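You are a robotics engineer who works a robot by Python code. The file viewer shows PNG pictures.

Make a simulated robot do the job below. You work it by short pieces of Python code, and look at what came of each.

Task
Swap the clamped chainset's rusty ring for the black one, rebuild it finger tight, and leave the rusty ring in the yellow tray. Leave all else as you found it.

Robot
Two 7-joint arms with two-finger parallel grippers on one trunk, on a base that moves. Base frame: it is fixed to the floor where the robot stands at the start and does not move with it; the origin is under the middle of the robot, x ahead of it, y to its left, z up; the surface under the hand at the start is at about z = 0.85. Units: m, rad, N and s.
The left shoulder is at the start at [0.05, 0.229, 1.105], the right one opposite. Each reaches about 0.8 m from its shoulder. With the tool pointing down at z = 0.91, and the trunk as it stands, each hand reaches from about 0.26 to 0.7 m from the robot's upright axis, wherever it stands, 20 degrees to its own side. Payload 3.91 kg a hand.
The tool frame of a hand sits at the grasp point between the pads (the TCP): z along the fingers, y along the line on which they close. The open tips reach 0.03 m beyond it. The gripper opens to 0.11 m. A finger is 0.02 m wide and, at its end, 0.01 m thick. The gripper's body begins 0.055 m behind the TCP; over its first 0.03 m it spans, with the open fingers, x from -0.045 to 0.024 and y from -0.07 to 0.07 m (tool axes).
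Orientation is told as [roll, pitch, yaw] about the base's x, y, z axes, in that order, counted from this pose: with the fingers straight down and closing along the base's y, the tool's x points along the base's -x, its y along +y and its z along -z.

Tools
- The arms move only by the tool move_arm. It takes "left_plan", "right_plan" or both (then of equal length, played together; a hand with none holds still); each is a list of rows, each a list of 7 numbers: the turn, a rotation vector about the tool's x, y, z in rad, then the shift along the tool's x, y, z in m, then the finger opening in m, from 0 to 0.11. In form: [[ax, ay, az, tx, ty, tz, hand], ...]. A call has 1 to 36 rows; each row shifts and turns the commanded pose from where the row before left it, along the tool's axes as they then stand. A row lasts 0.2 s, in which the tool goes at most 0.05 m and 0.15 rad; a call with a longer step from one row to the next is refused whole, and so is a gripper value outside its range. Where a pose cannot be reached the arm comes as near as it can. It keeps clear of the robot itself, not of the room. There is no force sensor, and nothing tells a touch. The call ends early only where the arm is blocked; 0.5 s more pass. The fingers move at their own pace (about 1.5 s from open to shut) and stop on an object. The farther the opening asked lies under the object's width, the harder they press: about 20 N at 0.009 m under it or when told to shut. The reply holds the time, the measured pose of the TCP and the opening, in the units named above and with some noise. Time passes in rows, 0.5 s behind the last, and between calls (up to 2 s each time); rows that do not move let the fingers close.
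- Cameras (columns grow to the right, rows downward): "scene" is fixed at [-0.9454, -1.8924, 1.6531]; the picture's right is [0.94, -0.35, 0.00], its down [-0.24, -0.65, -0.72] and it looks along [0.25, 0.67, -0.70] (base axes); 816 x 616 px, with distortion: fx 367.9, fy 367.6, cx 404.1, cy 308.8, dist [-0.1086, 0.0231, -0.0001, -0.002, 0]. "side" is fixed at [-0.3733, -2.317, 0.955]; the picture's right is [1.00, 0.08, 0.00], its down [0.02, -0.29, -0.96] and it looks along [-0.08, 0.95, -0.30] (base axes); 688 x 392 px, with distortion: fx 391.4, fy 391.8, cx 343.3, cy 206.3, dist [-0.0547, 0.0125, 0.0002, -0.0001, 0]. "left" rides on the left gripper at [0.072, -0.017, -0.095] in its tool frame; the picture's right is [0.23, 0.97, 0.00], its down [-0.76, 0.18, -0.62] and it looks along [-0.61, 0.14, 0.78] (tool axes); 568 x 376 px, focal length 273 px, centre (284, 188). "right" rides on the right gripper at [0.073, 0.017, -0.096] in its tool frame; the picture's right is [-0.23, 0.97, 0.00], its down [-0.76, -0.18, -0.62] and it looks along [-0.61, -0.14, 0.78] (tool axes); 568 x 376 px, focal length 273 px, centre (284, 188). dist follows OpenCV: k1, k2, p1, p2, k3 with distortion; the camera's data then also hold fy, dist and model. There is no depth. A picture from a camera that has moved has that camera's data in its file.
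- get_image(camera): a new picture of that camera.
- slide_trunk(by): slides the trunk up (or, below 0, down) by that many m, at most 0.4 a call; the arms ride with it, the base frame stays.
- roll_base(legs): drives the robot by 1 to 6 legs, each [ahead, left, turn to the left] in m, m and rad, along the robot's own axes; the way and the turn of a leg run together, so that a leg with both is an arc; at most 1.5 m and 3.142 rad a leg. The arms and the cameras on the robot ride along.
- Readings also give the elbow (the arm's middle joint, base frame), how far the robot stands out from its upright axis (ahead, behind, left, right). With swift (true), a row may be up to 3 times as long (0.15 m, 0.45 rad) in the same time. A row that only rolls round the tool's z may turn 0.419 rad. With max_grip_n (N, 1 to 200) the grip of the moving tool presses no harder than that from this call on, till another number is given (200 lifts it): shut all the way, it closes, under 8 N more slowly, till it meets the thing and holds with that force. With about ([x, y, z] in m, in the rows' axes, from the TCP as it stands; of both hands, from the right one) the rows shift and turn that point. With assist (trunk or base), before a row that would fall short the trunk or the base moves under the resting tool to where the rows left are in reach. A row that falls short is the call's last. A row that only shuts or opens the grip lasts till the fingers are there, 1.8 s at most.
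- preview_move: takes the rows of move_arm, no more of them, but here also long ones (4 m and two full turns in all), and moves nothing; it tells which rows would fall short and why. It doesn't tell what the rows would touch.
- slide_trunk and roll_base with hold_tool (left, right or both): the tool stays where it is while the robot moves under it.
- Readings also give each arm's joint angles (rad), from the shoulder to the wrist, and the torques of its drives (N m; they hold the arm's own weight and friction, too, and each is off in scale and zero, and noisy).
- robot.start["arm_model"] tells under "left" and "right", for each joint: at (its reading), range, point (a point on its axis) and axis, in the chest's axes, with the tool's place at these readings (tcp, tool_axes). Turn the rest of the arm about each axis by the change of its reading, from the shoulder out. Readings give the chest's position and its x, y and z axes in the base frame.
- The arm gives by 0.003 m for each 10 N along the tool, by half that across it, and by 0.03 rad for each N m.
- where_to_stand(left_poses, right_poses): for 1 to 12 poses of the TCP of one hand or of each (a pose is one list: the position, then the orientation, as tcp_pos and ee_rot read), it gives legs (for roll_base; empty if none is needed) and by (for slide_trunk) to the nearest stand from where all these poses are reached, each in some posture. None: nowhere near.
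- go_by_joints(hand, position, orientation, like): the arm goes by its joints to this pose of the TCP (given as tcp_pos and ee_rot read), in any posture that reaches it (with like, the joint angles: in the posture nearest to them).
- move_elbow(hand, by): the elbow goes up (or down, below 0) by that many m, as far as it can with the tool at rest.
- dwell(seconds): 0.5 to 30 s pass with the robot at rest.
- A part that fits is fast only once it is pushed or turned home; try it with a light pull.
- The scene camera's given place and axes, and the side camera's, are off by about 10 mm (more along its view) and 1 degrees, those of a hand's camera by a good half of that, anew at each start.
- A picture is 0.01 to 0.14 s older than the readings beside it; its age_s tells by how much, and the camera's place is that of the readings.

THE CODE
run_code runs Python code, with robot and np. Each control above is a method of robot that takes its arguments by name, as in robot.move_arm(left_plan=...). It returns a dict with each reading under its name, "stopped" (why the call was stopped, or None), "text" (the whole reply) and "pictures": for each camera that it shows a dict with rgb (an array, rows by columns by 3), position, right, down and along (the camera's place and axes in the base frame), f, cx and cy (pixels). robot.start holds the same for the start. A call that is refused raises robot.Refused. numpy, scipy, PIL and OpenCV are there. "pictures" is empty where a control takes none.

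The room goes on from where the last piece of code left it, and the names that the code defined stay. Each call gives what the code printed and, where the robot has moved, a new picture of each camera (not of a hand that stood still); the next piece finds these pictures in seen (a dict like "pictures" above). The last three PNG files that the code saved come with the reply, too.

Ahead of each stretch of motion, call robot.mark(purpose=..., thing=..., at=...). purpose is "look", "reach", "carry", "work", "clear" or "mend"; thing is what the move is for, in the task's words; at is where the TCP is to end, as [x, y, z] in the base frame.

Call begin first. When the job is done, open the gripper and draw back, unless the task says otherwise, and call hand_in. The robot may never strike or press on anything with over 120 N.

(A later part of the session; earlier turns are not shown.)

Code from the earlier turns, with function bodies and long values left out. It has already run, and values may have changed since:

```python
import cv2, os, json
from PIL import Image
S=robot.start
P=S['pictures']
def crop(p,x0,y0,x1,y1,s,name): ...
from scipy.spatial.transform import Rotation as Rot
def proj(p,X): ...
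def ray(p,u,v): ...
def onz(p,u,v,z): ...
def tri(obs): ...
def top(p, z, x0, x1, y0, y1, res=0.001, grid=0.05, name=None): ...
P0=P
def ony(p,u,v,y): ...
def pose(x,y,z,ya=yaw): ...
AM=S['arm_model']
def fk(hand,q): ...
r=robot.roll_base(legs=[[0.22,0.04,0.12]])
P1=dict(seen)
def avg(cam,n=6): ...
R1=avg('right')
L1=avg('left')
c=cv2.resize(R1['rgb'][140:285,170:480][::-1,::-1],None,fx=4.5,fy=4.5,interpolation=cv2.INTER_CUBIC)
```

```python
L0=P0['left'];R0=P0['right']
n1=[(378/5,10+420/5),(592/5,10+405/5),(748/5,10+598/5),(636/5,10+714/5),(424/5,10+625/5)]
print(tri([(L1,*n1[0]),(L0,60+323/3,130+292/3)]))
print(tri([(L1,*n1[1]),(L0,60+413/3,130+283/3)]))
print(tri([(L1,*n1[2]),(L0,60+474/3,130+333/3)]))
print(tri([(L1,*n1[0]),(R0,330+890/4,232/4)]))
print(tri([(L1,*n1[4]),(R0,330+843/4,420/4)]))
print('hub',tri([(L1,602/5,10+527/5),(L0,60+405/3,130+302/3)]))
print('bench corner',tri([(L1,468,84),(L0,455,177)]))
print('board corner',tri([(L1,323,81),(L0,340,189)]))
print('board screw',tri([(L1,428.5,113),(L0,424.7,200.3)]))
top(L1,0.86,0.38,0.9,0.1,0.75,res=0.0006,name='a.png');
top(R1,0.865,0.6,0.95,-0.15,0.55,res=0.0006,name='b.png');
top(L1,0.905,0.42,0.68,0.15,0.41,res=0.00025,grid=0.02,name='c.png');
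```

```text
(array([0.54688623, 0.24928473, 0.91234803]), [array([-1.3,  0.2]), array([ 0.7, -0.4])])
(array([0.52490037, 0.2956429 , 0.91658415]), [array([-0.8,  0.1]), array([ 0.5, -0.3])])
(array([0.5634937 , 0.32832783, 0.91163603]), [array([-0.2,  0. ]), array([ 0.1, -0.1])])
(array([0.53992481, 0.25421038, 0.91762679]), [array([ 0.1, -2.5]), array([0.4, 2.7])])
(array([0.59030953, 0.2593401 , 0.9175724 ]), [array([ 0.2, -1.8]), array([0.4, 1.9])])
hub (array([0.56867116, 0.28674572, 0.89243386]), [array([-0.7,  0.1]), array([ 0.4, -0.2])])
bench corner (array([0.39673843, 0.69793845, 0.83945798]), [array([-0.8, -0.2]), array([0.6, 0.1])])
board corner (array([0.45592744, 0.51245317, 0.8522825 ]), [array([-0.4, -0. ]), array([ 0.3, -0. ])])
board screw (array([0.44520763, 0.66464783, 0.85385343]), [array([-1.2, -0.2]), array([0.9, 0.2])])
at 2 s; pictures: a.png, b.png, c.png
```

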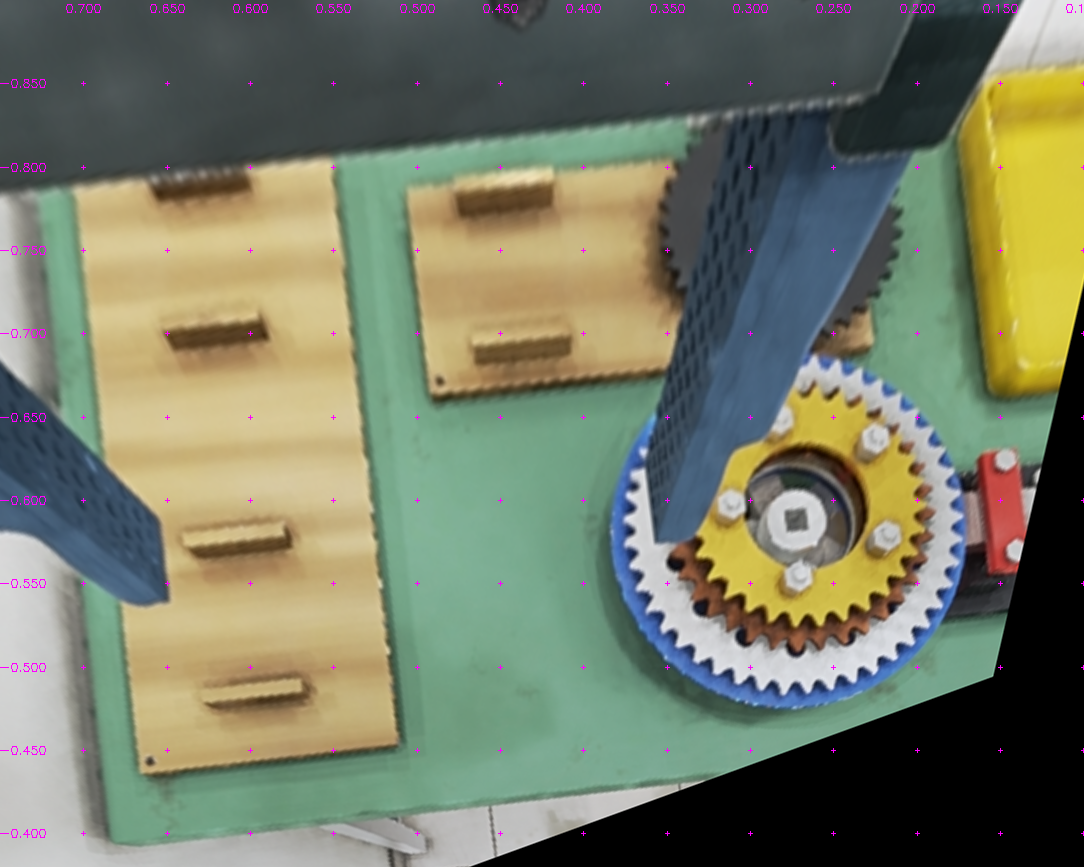

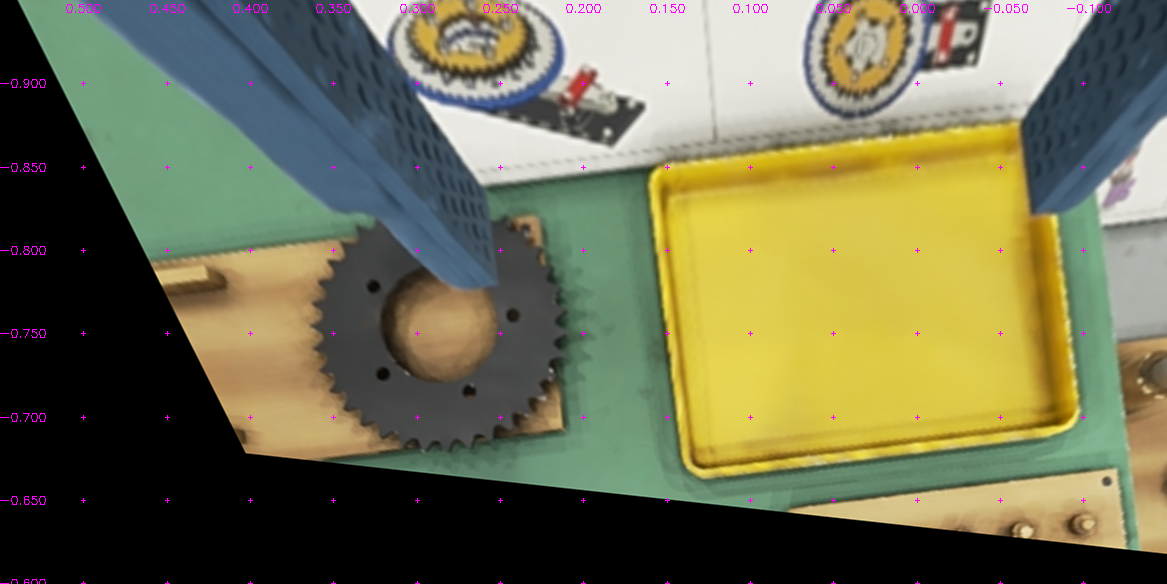

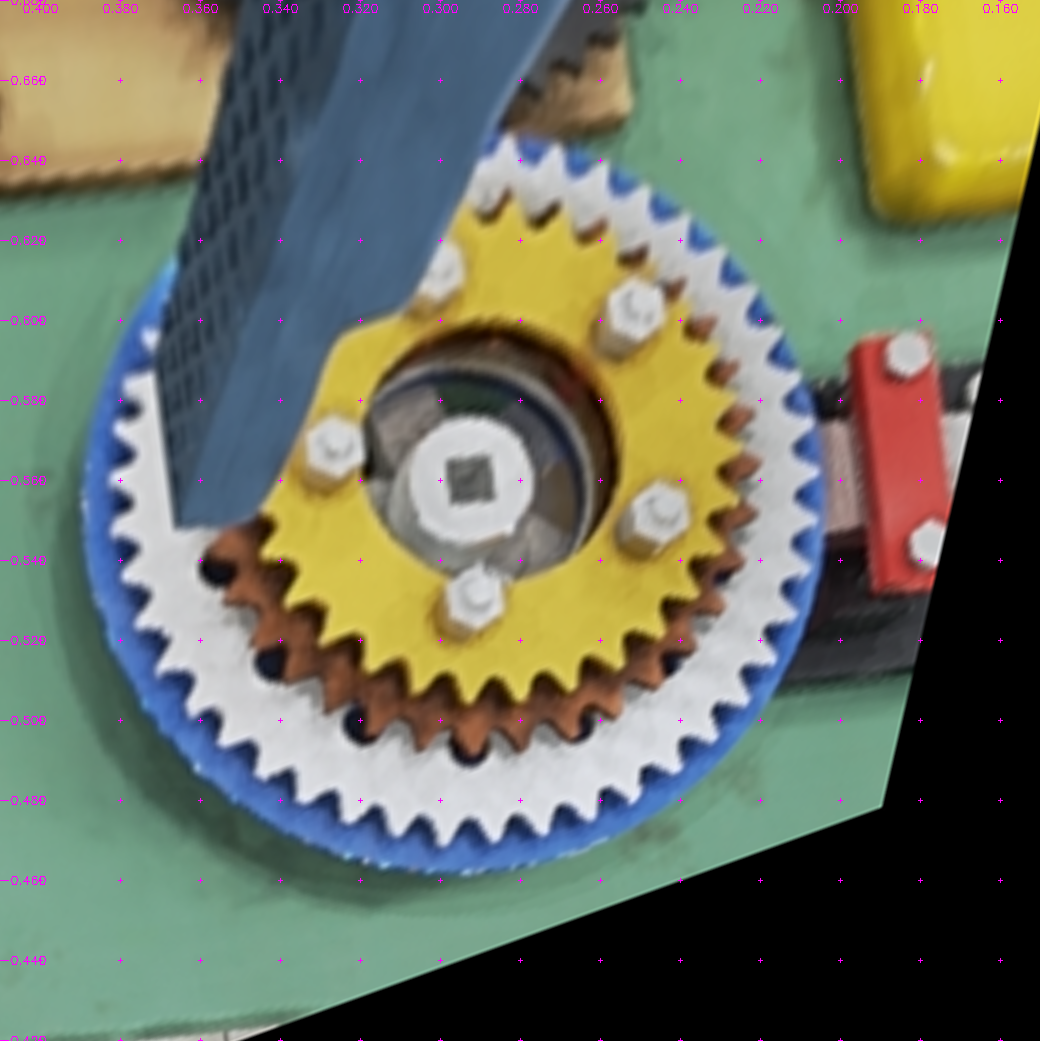

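```python
R_DOWN=np.array([[-1,0,0],[0,1,0],[0,0,-1.]])
def Rz(a): return Rot.from_rotvec([0,0,a]).as_matrix()
def Ree(e): return Rot.from_euler('xyz',e).as_matrix()@R_DOWN
last=r
def meas(h,rr=None):
    rr=rr or last
    return np.array(rr[h+'_tcp_pos']),Ree(rr[h+'_ee_rot'])
for t in ([[0,0,0.4,0,0,0,0.11]],[[0,0,0.4,0.02,0,0,0.11]],[[0,0,0.4,0,0,0.001,0.05]],[[0.002,0,0.4,0,0,0.001,0.05]]):
    try:
        x=robot.preview_move(right_plan=t); print(x['text'],[k for k in x])
    except robot.Refused as e: print('REF',e)
# nominal finger overlay
def toolpts(p,h,X,rr=None):
    t,R=meas(h,rr); return proj(p,t+np.asarray(X)@R.T)
im=cv2.resize(R1['rgb'],None,fx=3,fy=3,interpolation=cv2.INTER_CUBIC)
for s in(-1,1):
    for X in[(0.01,s*0.055,0.03),(-0.01,s*0.055,0.03),(0.01,s*0.065,0.03),(0.01,s*0.055,0),(-0.01,s*0.055,0),(0.01,s*0.055,-0.03),(-0.01,s*0.055,-0.03)]:
        u=toolpts(R1,'right',X); cv2.circle(im,tuple(((u+0.5)*3-0.5).round().astype(int)),3,(255,0,0),-1)
Image.fromarray(im).save('a.png')
for h,p in(('right',R1),('left',L1)):
    t,R=meas(h); print(R.T@(p['position']-t),R.T@p['right'],R.T@p['down'],R.T@p['along'])
for h,p in(('right',R0),('left',L0)):
    t,R=meas(h,S); print(R.T@(p['position']-t),R.T@p['right'],R.T@p['down'],R.T@p['along'])
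```

```text
every row is in reach ['stopped', 'text', 'every row is in reach', 'pictures']
every row is in reach ['stopped', 'text', 'every row is in reach', 'pictures']
every row is in reach ['stopped', 'text', 'every row is in reach', 'pictures']
every row is in reach ['stopped', 'text', 'every row is in reach', 'pictures']
[ 0.07390082  0.01609273 -0.09521614] [-0.22575157  0.97418714 -0.00187419] [-0.7611796  -0.17754174 -0.62372277] [-0.60784779 -0.13947352  0.78173986]
[ 0.07182302 -0.01674647 -0.09463984] [ 0.22964766  0.97336101 -0.00141407] [-0.76056795  0.17847111 -0.62430117] [-0.60726509  0.14435744  0.78124307]
[ 0.07198316  0.01696728 -0.09528308] [-0.22847369  0.97357073  0.00177357] [-0.76132222 -0.17753792 -0.62357785] [-0.6068573  -0.14378876  0.7817566 ]
[ 0.07042812 -0.01666493 -0.09444633] [0.22515043 0.97425014 0.0025994 ] [-0.7608313   0.17750172 -0.62418395] [-0.60856128  0.13850346  0.78133072]
at 2 s; pictures: scene, side, a.png
```

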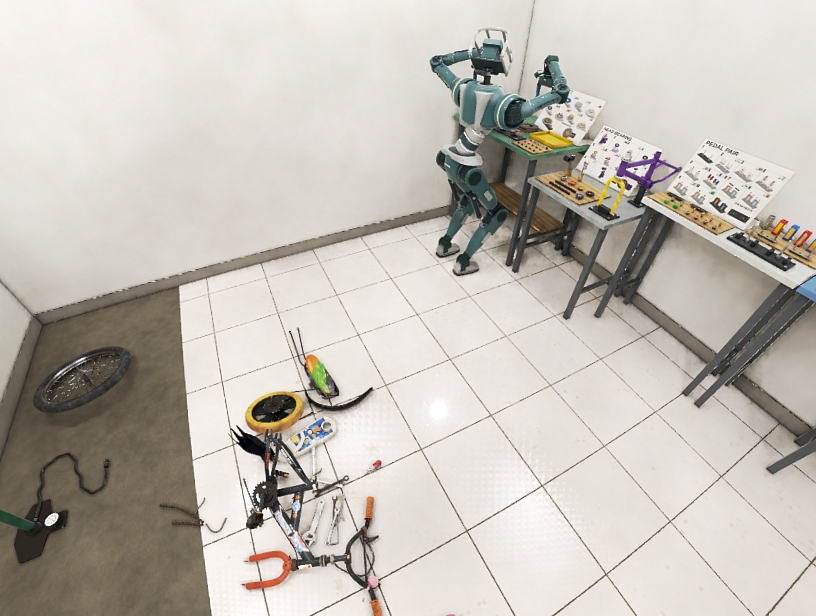

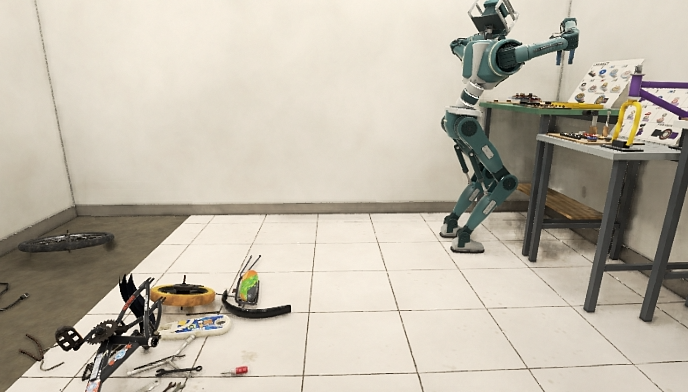

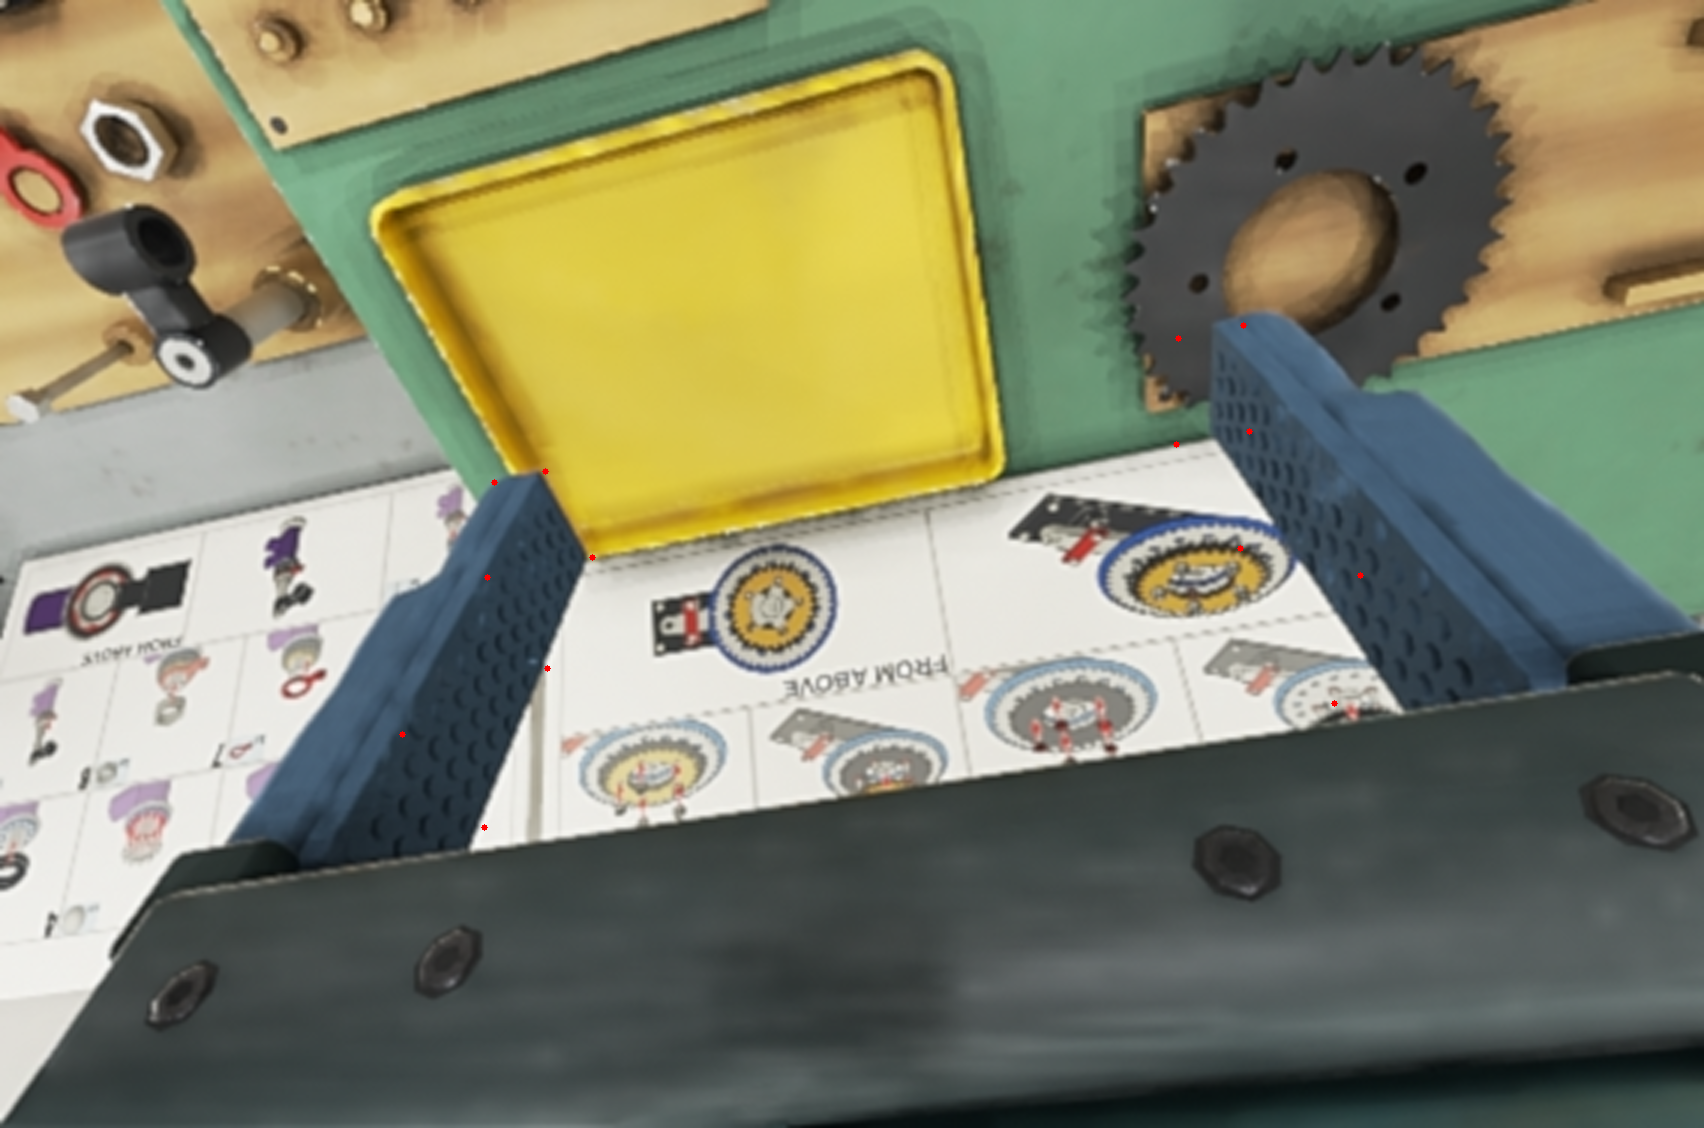

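```python
for i in range(3):
    x=robot.get_image(camera='right'); print([k for k in x]); print(x['text'][:400])
    print({a:b for a,b in x['pictures']['right'].items() if a!='rgb'})
for p in (P1['right'],R1,P1['left'],L1): print(p['position'],p['right'],p['along'])
print([m for m in dir(robot) if not m.startswith('_')])
```

```text
['stopped', 'text', 'taken', 'pictures']
taken
{'position': array([0.622 , 0.1094, 1.2121]), 'right': array([1.085e-01, 9.941e-01, 9.000e-04]), 'down': array([ 0.7768, -0.0853,  0.6239]), 'along': array([ 0.6202, -0.0671, -0.7816]), 'f': 273.0, 'cx': 284.0, 'cy': 188.0, 'age_s': 0.084}
['stopped', 'text', 'taken', 'pictures']
taken
{'position': array([0.622 , 0.1094, 1.2121]), 'right': array([1.085e-01, 9.941e-01, 9.000e-04]), 'down': array([ 0.7768, -0.0853,  0.6239]), 'along': array([ 0.6202, -0.0671, -0.7816]), 'f': 273.0, 'cx': 284.0, 'cy': 188.0, 'age_s': 0.084}
['stopped', 'text', 'taken', 'pictures']
taken
{'position': array([0.622 , 0.1094, 1.2121]), 'right': array([1.085e-01, 9.941e-01, 9.000e-04]), 'down': array([ 0.7768, -0.0853,  0.6239]), 'along': array([ 0.6202, -0.0671, -0.7816]), 'f': 273.0, 'cx': 284.0, 'cy': 188.0, 'age_s': 0.084}
[0.622  0.1094 1.2121] [1.085e-01 9.941e-01 9.000e-04] [ 0.6202 -0.0671 -0.7816]
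[0.622  0.1094 1.2121] [1.085e-01 9.941e-01 9.000e-04] [ 0.6202 -0.0671 -0.7816]
[0.3695 0.4283 1.2098] [-3.417e-01  9.399e-01  9.000e-04] [ 0.5848  0.2133 -0.7826]
[0.3695 0.4283 1.2098] [-3.417e-01  9.399e-01  9.000e-04] [ 0.5848  0.2133 -0.7826]
['Refused', 'start']
at 2 s; pictures: none, as the robot has not moved
```

```python
CMD={'right':dict(p=np.array([0.6968,0.1015,1.1168]),yaw=0.119,tilt=np.zeros(3),w=0.11),
     'left':dict(p=np.array([0.4387,0.4532,1.115]),yaw=0.119,tilt=np.zeros(3),w=0.11)}
def Rc(c): return Rot.from_rotvec(c['tilt']).as_matrix()@Rz(c['yaw'])@R_DOWN
LOG=[]
def plan(h,wps,c0=None):
    """wps: dicts with p,yaw,w,tilt (absolute commanded), v (m per row), n (rows), ease"""
    c=dict(c0 or CMD[h]); rows=[]
    for wp in wps:
        e=dict(c); e.update({k:(np.array(v,float) if k in('p','tilt') else v) for k,v in wp.items() if k in('p','yaw','w','tilt')})
        d=np.linalg.norm(e['p']-c['p']); dy=abs(e['yaw']-c['yaw']); dt=np.linalg.norm(e['tilt']-c['tilt'])
        wr=wp.get('wr',0.40) if dt<1e-9 else 0.14
        n=max(1,int(np.ceil(max(d/wp.get('v',0.04),(dy+dt)/wr)-1e-9)),wp.get('n',1))
        s0=dict(c)
        for i in range(1,n+1):
            s=i/n
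            q=dict(p=s0['p']+(e['p']-s0['p'])*s,yaw=s0['yaw']+(e['yaw']-s0['yaw'])*s,tilt=s0['tilt']+(e['tilt']-s0['tilt'])*s,w=e['w'])
            Ra,Rb=Rc(c),Rc(q)
            rows.append([*Rot.from_matrix(Ra.T@Rb).as_rotvec(),*(Ra.T@(q['p']-c['p'])),e['w']]); c=q
    return [[float(round(x,7)) for x in r_] for r_ in rows],c
def brief(h,rr):
    return '%s t=%.1f p=%s rot=%s w=%.4f q=%s tq=%s stop=%s'%(h,rr['clock'],rr[h+'_tcp_pos'],rr[h+'_ee_rot'],rr[h+'_grip_width'],rr[h+'_joint angles'],rr[h+'_joint torques'],rr['stopped'])
def go(h,wps,quiet=False,**kw):
    global last
    rows,c=plan(h,wps)
    assert len(rows)<=36,len(rows)
    rr=robot.move_arm(**{h+'_plan':rows},**kw); last=rr; CMD[h]=c
    LOG.append((h,dict(c),rr))
    if not quiet: print(brief(h,rr))
    if rr['stopped']: print(rr['text']); raise RuntimeError('stopped')
    return rr
def pv(h,wps):
    rows,c=plan(h,wps); x=robot.preview_move(**{h+'_plan':rows}); print(len(rows),x['text'])
W=[dict(p=[0.585,0.235,1.03],yaw=-0.7,w=0.075),dict(p=[0.56,0.25,1.005],yaw=-1.9,w=0.055),dict(p=[0.55,0.25,0.99],yaw=-3.1,w=0.04),dict(p=[0.545,0.25,0.975],yaw=-4.1,w=0.03)]
pv('right',W)
```

```text
14 every row is in reach
at 2 s; pictures: scene, side
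```

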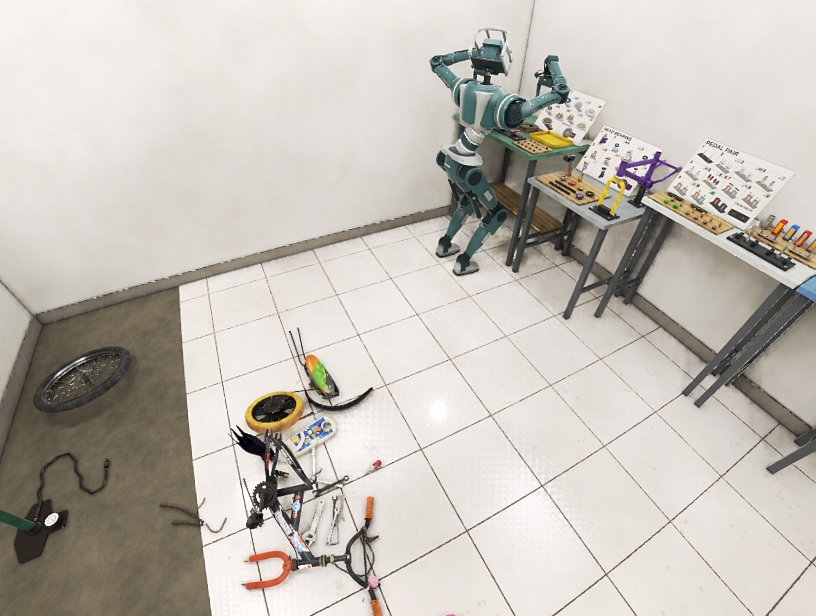

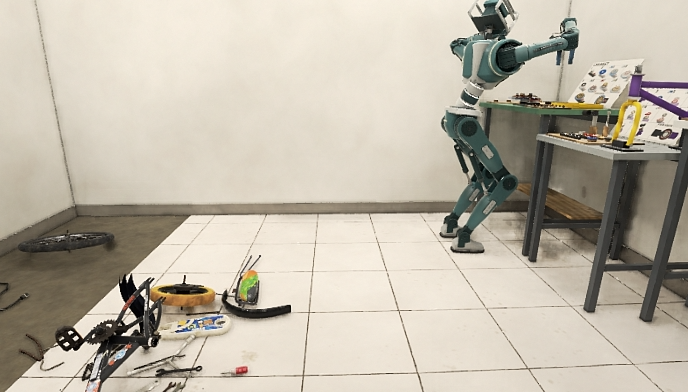

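```python
SH=[]
def snap(h,n=4):
    ps=[robot.get_image(camera=h)['pictures'][h] for i in range(n)]
    p=dict(ps[-1]); p['rgb']=np.mean([q['rgb'].astype(float) for q in ps],0).round().astype(np.uint8)
    p['h']=h; p['cmd']=dict(CMD[h]); p['rr']={k:v for k,v in last.items() if k!='pictures'}
    SH.append(p); return p
robot.mark(purpose="reach",thing="first nut on the chainset",at=[0.545,0.25,0.94])
rr=go('right',W[:1]); print(rr['text']); print({k:{a:b for a,b in v.items() if a!='rgb'} for k,v in rr['pictures'].items()})
p=snap('right'); print({a:b for a,b in p.items() if a not in('rgb','rr')})
crop(p,0,0,568,300,2.5,'a.png')
```

```text
Traceback (most recent call last):
  File "code11", line 9, in <module>
    rr=go('right',W[:1]); print(rr['text']); print({k:{a:b for a,b in v.items() if a!='rgb'} for k,v in rr['pictures'].items()})
  File "code10", line 27, in go
    rr=robot.move_arm(**{h+'_plan':rows},**kw); last=rr; CMD[h]=c
Refused: row 1 steps farther than a row can; nothing moved
at 2 s; pictures: scene, side
```

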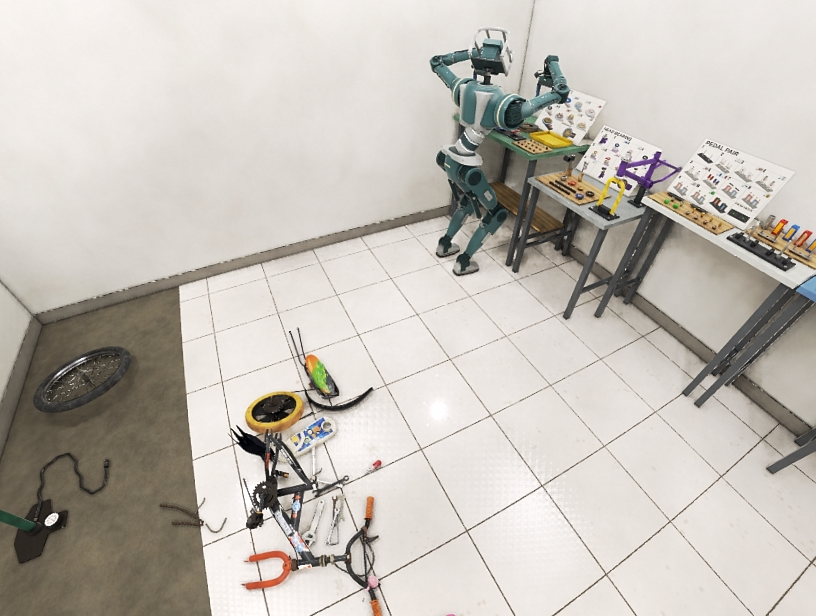

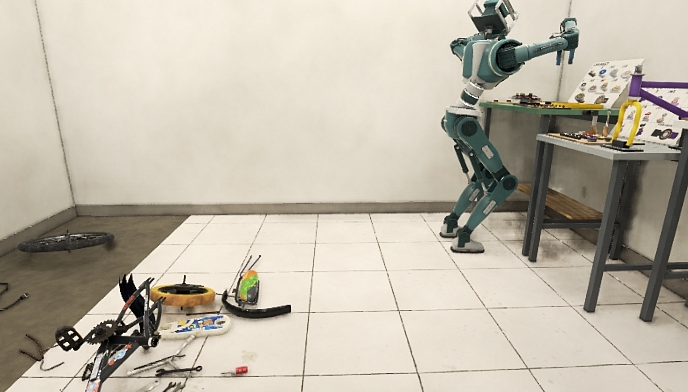

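```python
bad=[0,0,0,0.5,0,0,0.11]
for t in ([0,0,0.41,0,0,0,0.11],[0,0,0.41,0,0,0.0002,0.11],[0,0,0.41,0,0,0.001,0.11],[0,0,0.41,0,0,0.004,0.11],[0,0,0.41,0,0,0.02,0.11],[0,0,0.41,0.0003,0,0,0.11],[0,0,0.41,0.001,0,0,0.11],[0,0,0.41,0.004,0,0,0.11],[0,0,0.41,0,0,0,0.05],[0.001,0,0.41,0,0,0,0.11],[0,0,0.149,0.049,0,0,0.05]):
    try: robot.move_arm(right_plan=[t,bad])
    except robot.Refused as e: print(t,e)
```

```text
[0, 0, 0.41, 0, 0, 0, 0.11] row 2 steps farther than a row can; nothing moved
[0, 0, 0.41, 0, 0, 0.0002, 0.11] row 2 steps farther than a row can; nothing moved
[0, 0, 0.41, 0, 0, 0.001, 0.11] row 2 steps farther than a row can; nothing moved
[0, 0, 0.41, 0, 0, 0.004, 0.11] row 1 steps farther than a row can; nothing moved
[0, 0, 0.41, 0, 0, 0.02, 0.11] row 1 steps farther than a row can; nothing moved
[0, 0, 0.41, 0.0003, 0, 0, 0.11] row 2 steps farther than a row can; nothing moved
[0, 0, 0.41, 0.001, 0, 0, 0.11] row 2 steps farther than a row can; nothing moved
[0, 0, 0.41, 0.004, 0, 0, 0.11] row 1 steps farther than a row can; nothing moved
[0, 0, 0.41, 0, 0, 0, 0.05] row 2 steps farther than a row can; nothing moved
[0.001, 0, 0.41, 0, 0, 0, 0.11] row 2 steps farther than a row can; nothing moved
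[0, 0, 0.149, 0.049, 0, 0, 0.05] row 2 steps farther than a row can; nothing moved
at 2 s; pictures: scene, side
```

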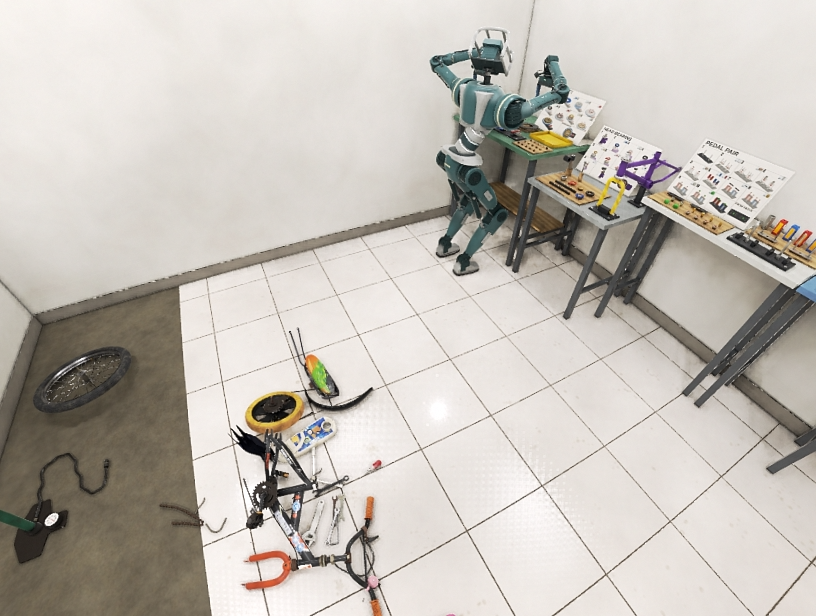

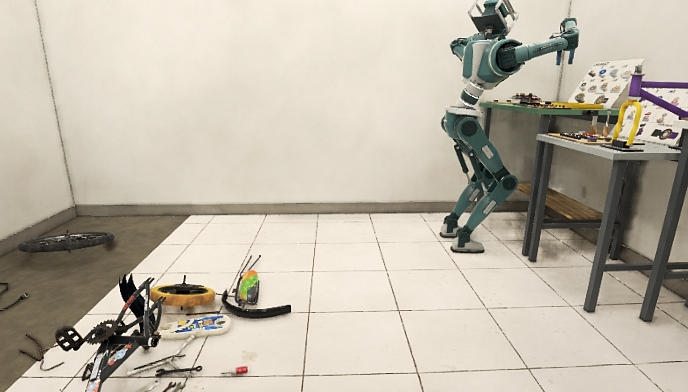

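```python
def plan(h,wps,c0=None):
    c=dict(c0 or CMD[h]); rows=[]
    for wp in wps:
        e=dict(c); e.update({k:(np.array(v,float) if k in('p','tilt') else v) for k,v in wp.items() if k in('p','yaw','w','tilt')})
        d=np.linalg.norm(e['p']-c['p']); dy=abs(e['yaw']-c['yaw']); dt=np.linalg.norm(e['tilt']-c['tilt'])
        n=max(1,int(np.ceil(max(d/wp.get('v',0.035),np.hypot(dy,dt)/min(0.147,wp.get('wr',1)))-1e-9)),wp.get('n',1))
        n2=max(1,int(np.ceil(max(d/0.001,dt/0.001,dy/wp.get('wr',0.41))-1e-9)),wp.get('n',1))
        n=min(n,n2)
        s0=dict(c)
        for i in range(1,n+1):
            s=i/n
            q=dict(p=s0['p']+(e['p']-s0['p'])*s,yaw=s0['yaw']+(e['yaw']-s0['yaw'])*s,tilt=s0['tilt']+(e['tilt']-s0['tilt'])*s,w=e['w'])
            Ra,Rb=Rc(c),Rc(q)
            rows.append([*Rot.from_matrix(Ra.T@Rb).as_rotvec(),*(Ra.T@(q['p']-c['p'])),e['w']]); c=q
    return [[float(round(x,7)) for x in r_] for r_ in rows],c
robot.mark(purpose="reach",thing="first nut on the chainset",at=[0.545,0.25,0.94])
rr=go('right',W[:1]); print(rr['text']); print({k:{a:b for a,b in v.items() if a!='rgb'} for k,v in rr['pictures'].items()})
p=snap('right'); print({a:b for a,b in p.items() if a not in('rgb','rr')})
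crop(p,0,0,568,300,2.5,'a.png')
```

```text
right t=3.8 p=[0.587, 0.235, 1.0294] rot=[-0.002, 0.0, -0.7] w=0.0750 q=[1.894, -0.168, -1.571, 1.286, -1.248, 1.611, -0.864] tq=[13.0, 1.79, 6.38, -2.42, -0.07, -0.08, 0.08] stop=None
clock: 3.8
left_tcp_pos: [0.4391, 0.4532, 1.1151]
left_ee_rot: [-0.001, 0.002, 0.117]
left_grip_width: 0.1101
left_joint angles: [0.438, 1.953, 0.101, 2.138, 2.183, -1.819, 0.579]
left_joint torques: [4.23, 9.4, 5.27, -2.06, 0.05, -0.06, 0.03]
left_elbow: [0.1762, 0.566, 1.2203]
right_tcp_pos: [0.587, 0.235, 1.0294]
right_ee_rot: [-0.002, 0.0, -0.7]
right_grip_width: 0.075
right_joint angles: [1.894, -0.168, -1.571, 1.286, -1.248, 1.611, -0.864]
right_joint torques: [13.0, 1.79, 6.38, -2.42, -0.07, -0.08, 0.08]
right_elbow: [0.5707, -0.0651, 1.2025]
right joints allow a turn about the tool's z of: [4.189, -2.094]
trunk travel left (down, up): [-0.325, 0.178]
robot x, y, heading: [0.2189, 0.0523, 0.12]
stands out: [0.446, 0.295, 0.588, 0.295]
chest position: [0.217, 0.0524, 1.1057]
chest axes: [[0.9929, 0.1186, -0.0001], [-0.1186, 0.9929, 0.0001], [0.0001, 0.0, 1.0]]
{}
{'position': array([0.5419, 0.2949, 1.1249]), 'right': array([ 0.8001,  0.5998, -0.0026]), 'down': array([ 0.4706, -0.6251,  0.6226]), 'along': array([ 0.3719, -0.4994, -0.7825]), 'f': 273.0, 'cx': 284.0, 'cy': 188.0, 'age_s': 0.092, 'h': 'right', 'cmd': {'p': array([0.585, 0.235, 1.03 ]), 'yaw': -0.7, 'tilt': array([0., 0., 0.]), 'w': 0.075}}
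at 4 s; pictures: scene, right, side, a.png
```

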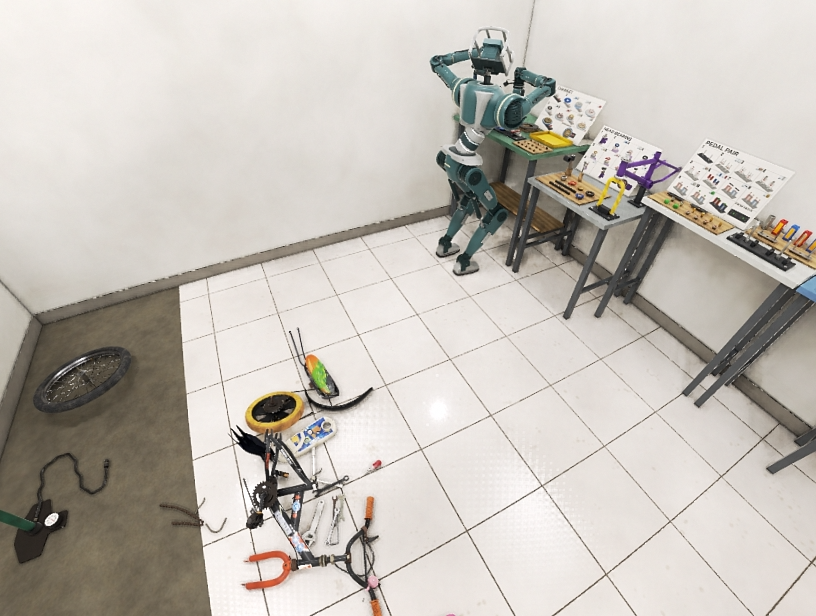

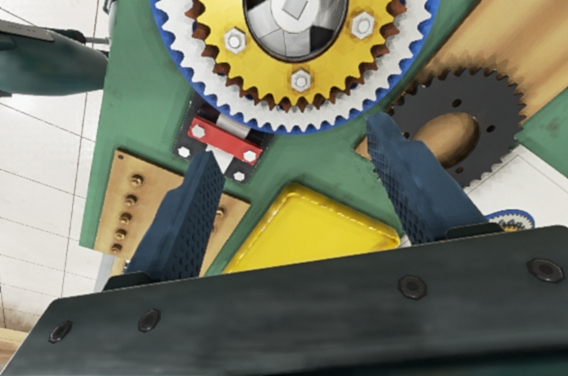

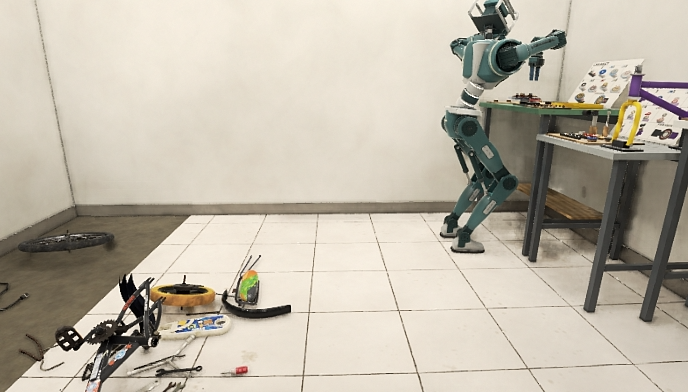

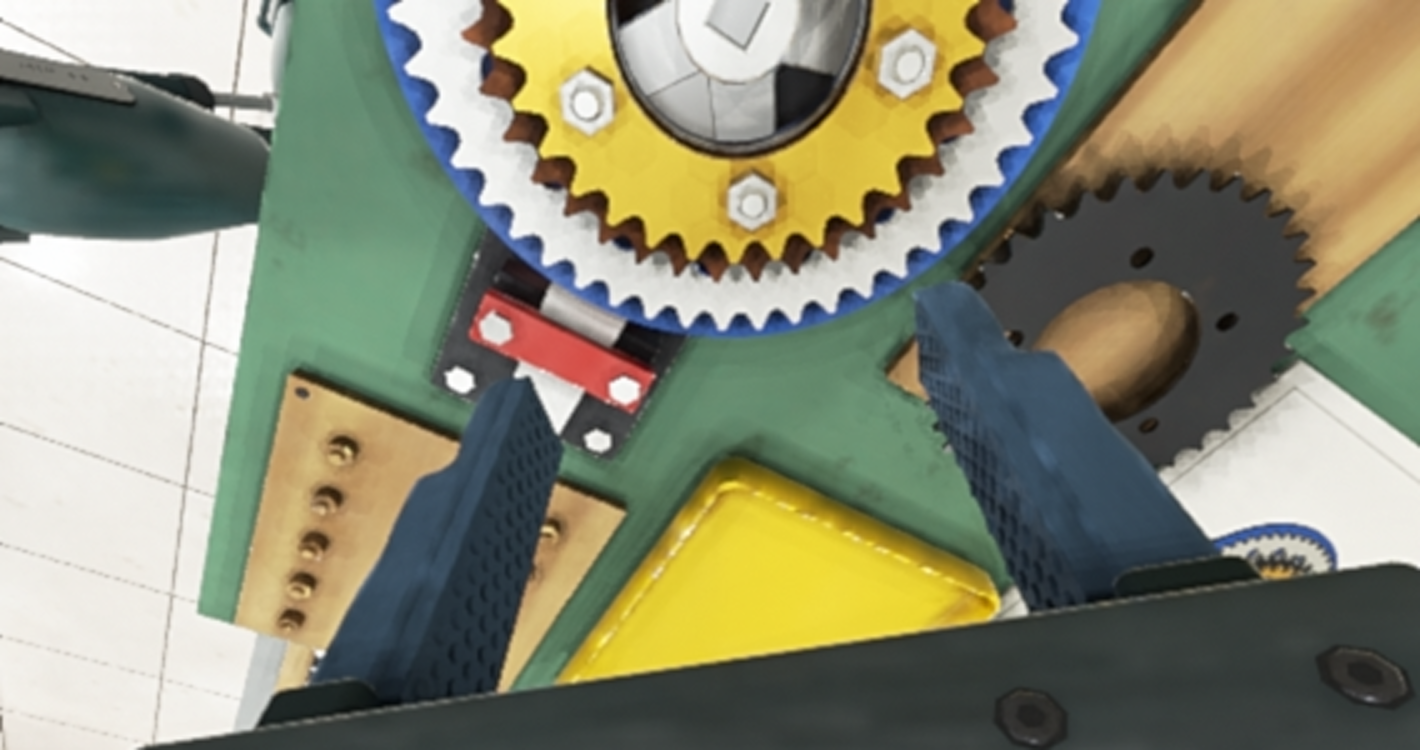

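```python
for i,wp in enumerate(W[1:]):
    go('right',[wp]); p=snap('right'); print(p['position'],p['right'],p['along'])
    crop(p,60,0,508,260,3,'abc'[i]+'.png')
print(last['text'])
```

```text
right t=6.0 p=[0.5609, 0.2479, 1.0045] rot=[0.0, -0.002, -1.905] w=0.0550 q=[1.948, -0.213, -1.679, 1.335, -1.164, 1.482, 0.391] tq=[13.26, 3.19, 5.44, -2.86, 0.01, -0.09, 0.02] stop=None
[0.6015 0.313  1.1007] [ 0.8451 -0.5346 -0.0028] [-0.3354 -0.5263 -0.7813]
right t=8.1 p=[0.5506, 0.2495, 0.9889] rot=[0.0, 0.001, -3.101] w=0.0399 q=[2.063, -0.243, -1.824, 1.377, -1.012, 1.33, 1.569] tq=[12.87, 3.31, 5.24, -3.99, 0.0, -0.06, 0.09] stop=None
[0.6249 0.2358 1.0842] [-0.1891 -0.9819 -0.0031] [-0.613   0.1205 -0.7809]
right t=10.0 p=[0.5456, 0.2485, 0.9754] rot=[-0.003, 0.003, 2.187] w=0.0301 q=[2.175, -0.29, -1.96, 1.41, -0.857, 1.192, 2.512] tq=[12.23, 5.06, 4.42, -4.02, -0.17, -0.06, 0.02] stop=None
[0.5727 0.1799 1.0701] [-0.9269 -0.3753 -0.0036] [-0.2312  0.5786 -0.7822]
clock: 10.0
left_tcp_pos: [0.439, 0.4533, 1.1151]
left_ee_rot: [-0.001, 0.002, 0.117]
left_grip_width: 0.1101
left_joint angles: [0.435, 1.957, 0.105, 2.135, 2.187, -1.82, 0.578]
left_joint torques: [4.14, 9.66, 4.88, -2.32, 0.05, -0.03, 0.02]
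left_elbow: [0.1757, 0.5666, 1.2197]
right_tcp_pos: [0.5456, 0.2485, 0.9754]
right_ee_rot: [-0.003, 0.003, 2.187]
right_grip_width: 0.0301
right_joint angles: [2.175, -0.29, -1.96, 1.41, -0.857, 1.192, 2.512]
right_joint torques: [12.23, 5.06, 4.42, -4.02, -0.17, -0.06, 0.02]
right_elbow: [0.5243, -0.0341, 1.2636]
right joints allow a turn about the tool's z of: [0.524, -5.585]
trunk travel left (down, up): [-0.325, 0.178]
robot x, y, heading: [0.2188, 0.0524, 0.12]
stands out: [0.409, 0.295, 0.588, 0.295]
chest position: [0.2171, 0.0519, 1.1037]
chest axes: [[0.9929, 0.1187, 0.0], [-0.1187, 0.9929, 0.0], [0.0, 0.0, 1.0]]
at 10 s; pictures: scene, right, side, a.png, b.png, c.png
```

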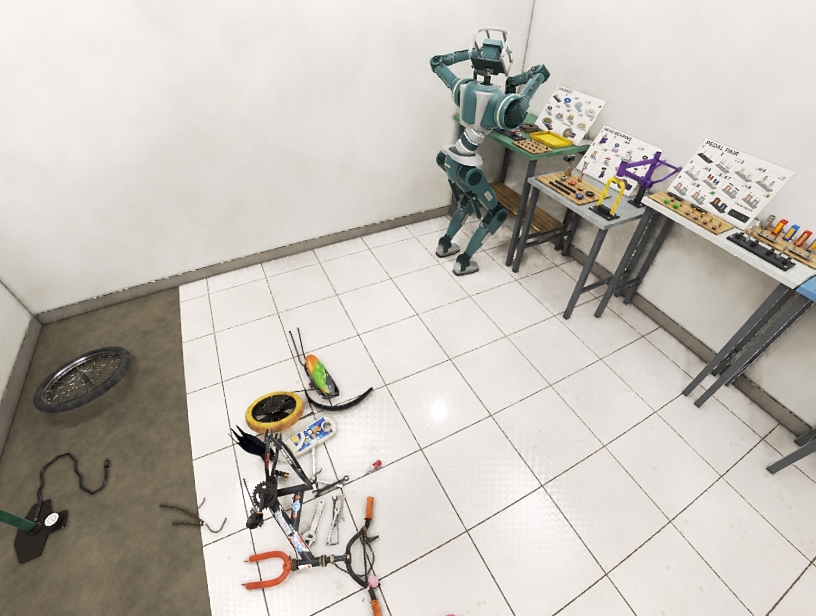

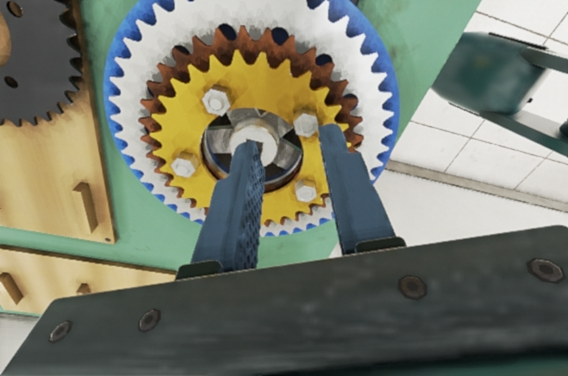

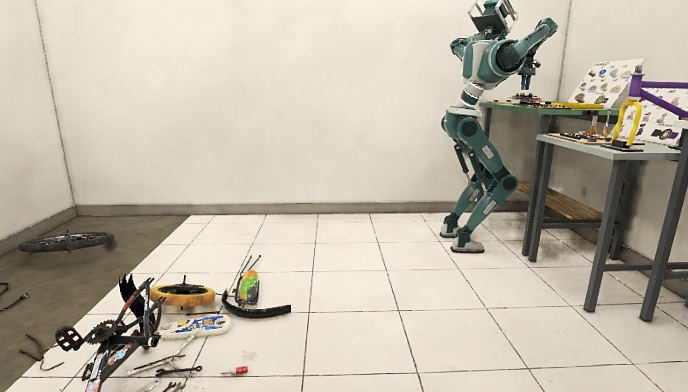

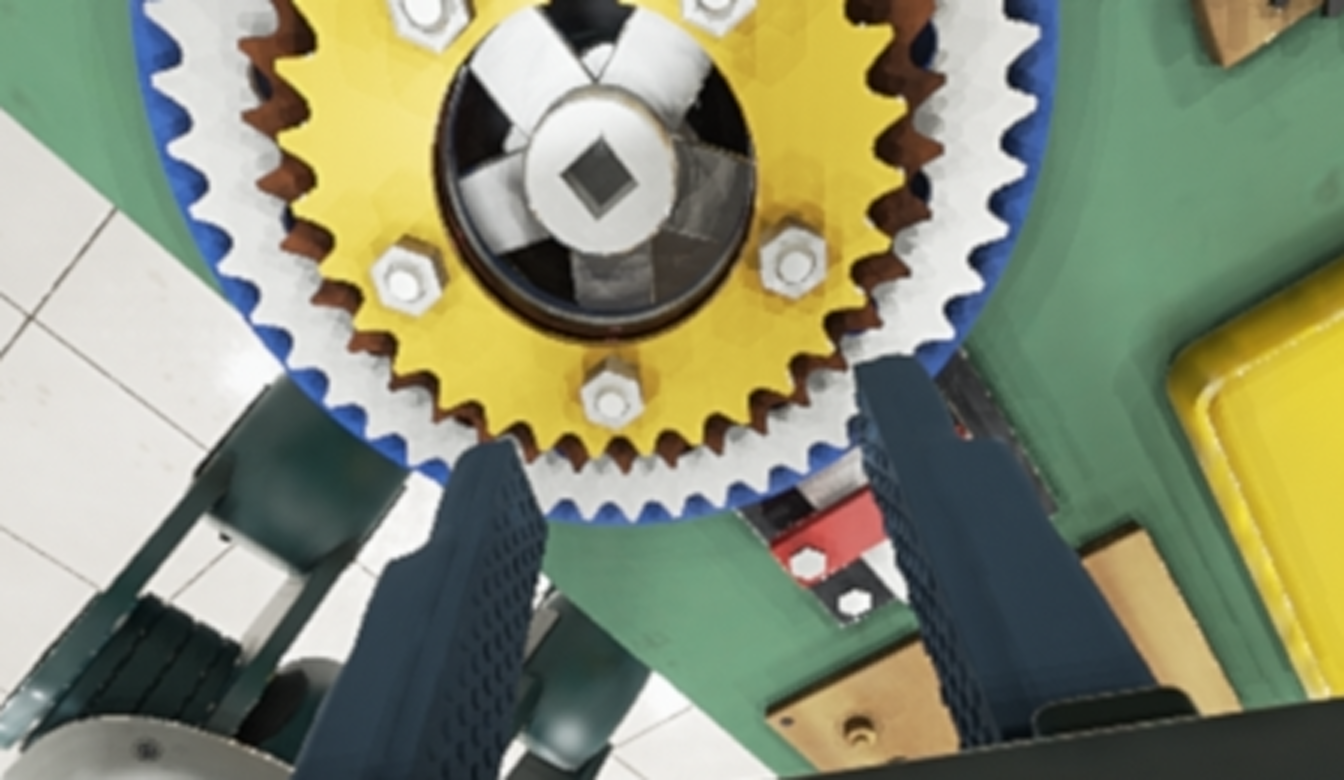

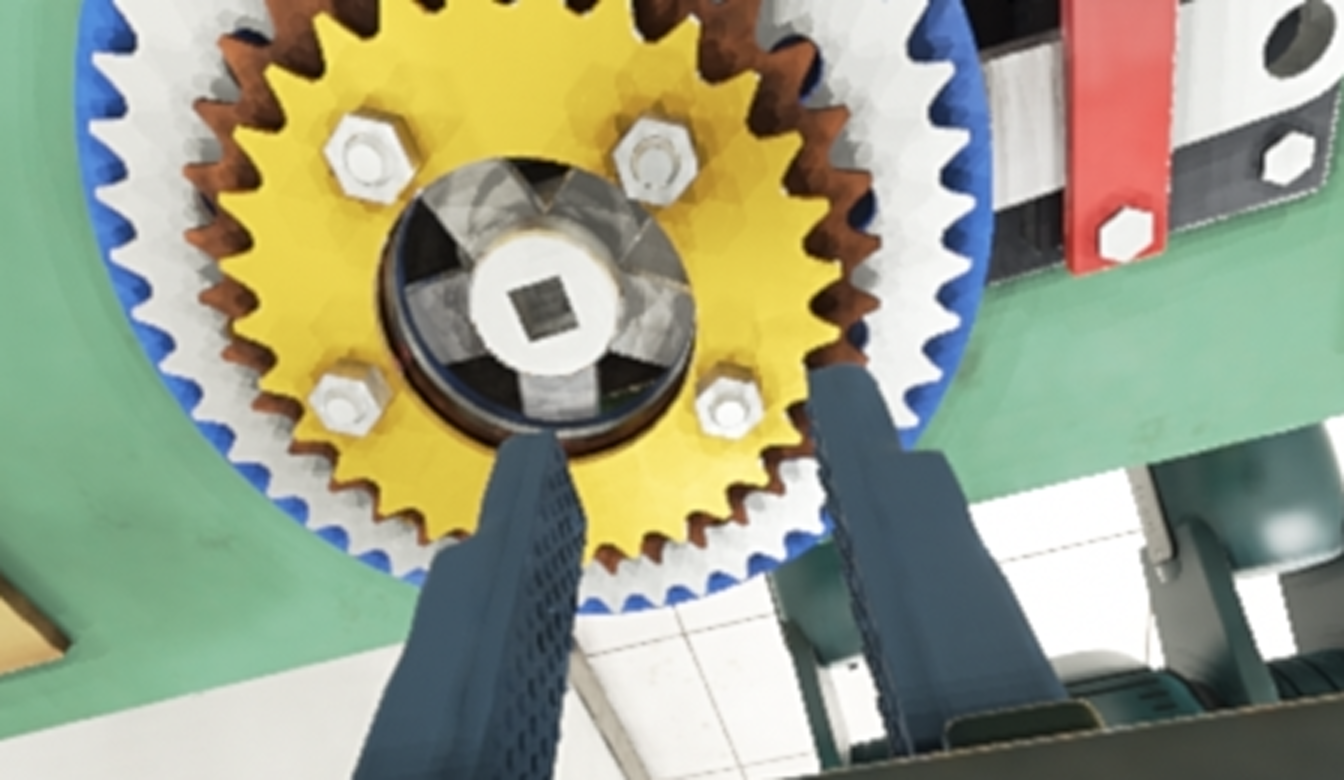

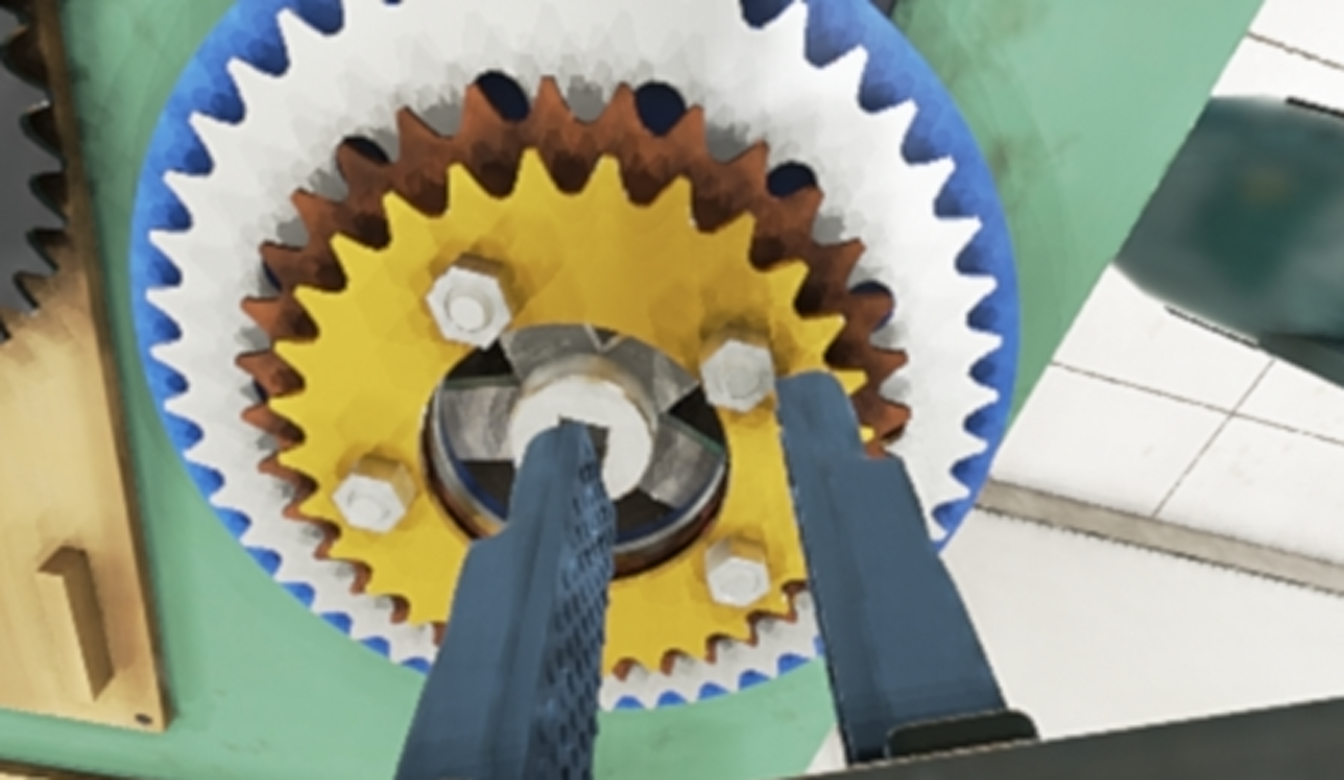

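```python
np.set_printoptions(precision=4,suppress=True,linewidth=170)
def ortho(M):
    U,_,V=np.linalg.svd(M); return U@V
MNT={'right':(np.array([0.0727,0.0168,-0.0953]),ortho(np.array([[-0.2273,0.9738,0],[-0.7612,-0.1777,-0.6237],[-0.6074,-0.1418,0.7817]]).T)),
     'left':(np.array([0.0718,-0.0168,-0.0950]),ortho(np.array([[0.2273,0.9738,0],[-0.7612,0.1777,-0.6237],[-0.6074,0.1418,0.7817]]).T))}
def camR(p): return ortho(np.array([p['right'],p['down'],p['along']]).T)
def toolfromcam(p,h):
    t,M=MNT[h]; R=camR(p)@M.T; return p['position']-R@t,R
def eul(R): return Rot.from_matrix(R@R_DOWN.T).as_euler('xyz')
for p in SH:
    t,R=toolfromcam(p,'right'); rr=p['rr']
    q=rr['right_joint angles']; tf,Rf,_,_=fk('right',q); C=np.array(rr['chest axes']).T
    print('cam-cmd',(t-p['cmd']['p'])*1000,eul(R),'| read-cmd',(np.array(rr['right_tcp_pos'])-p['cmd']['p'])*1000,rr['right_ee_rot'],'| fk',(C@tf+np.array([0.217,0.0524,1.1048])-p['cmd']['p'])*1000,eul(C@Rf))
ims=[top(p,0.906,0.48,0.65,0.20,0.37,res=0.0003,grid=0.02) for p in SH]
Image.fromarray(np.vstack([np.hstack(ims[:2]),np.hstack(ims[2:4])])).save('a.png')
```

```text
cam-cmd [ 1.5167  0.2526 -0.5   ] [-0.0022  0.0019 -0.6982] | read-cmd [ 2.   0.  -0.6] [-0.002, 0.0, -0.7] | fk [ 1.1409  0.0137 -1.8198] [-0.0036 -0.0008 -0.6986]
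cam-cmd [ 1.5031 -0.0509  0.44  ] [-0.0028  0.0001 -1.9055] | read-cmd [ 0.9 -2.1 -0.5] [0.0, -0.002, -1.905] | fk [ 0.8694 -1.6351 -0.9291] [-0.0025 -0.0012 -1.9043]
cam-cmd [ 1.5365  0.0588 -1.0056] [-0.0033 -0.0005 -3.1025] | read-cmd [ 0.6 -0.5 -1.1] [0.0, 0.001, -3.101] | fk [ 0.0151 -0.261  -0.1948] [-0.0023 -0.0016 -3.103 ]
cam-cmd [-0.1093 -0.9407 -0.2585] [-0.0033  0.0016  2.1848] | read-cmd [ 0.6 -1.5  0.4] [-0.003, 0.003, 2.187] | fk [-1.0816 -1.0257  0.7545] [-0.0035  0.002   2.187 ]
at 10 s; pictures: a.png
```

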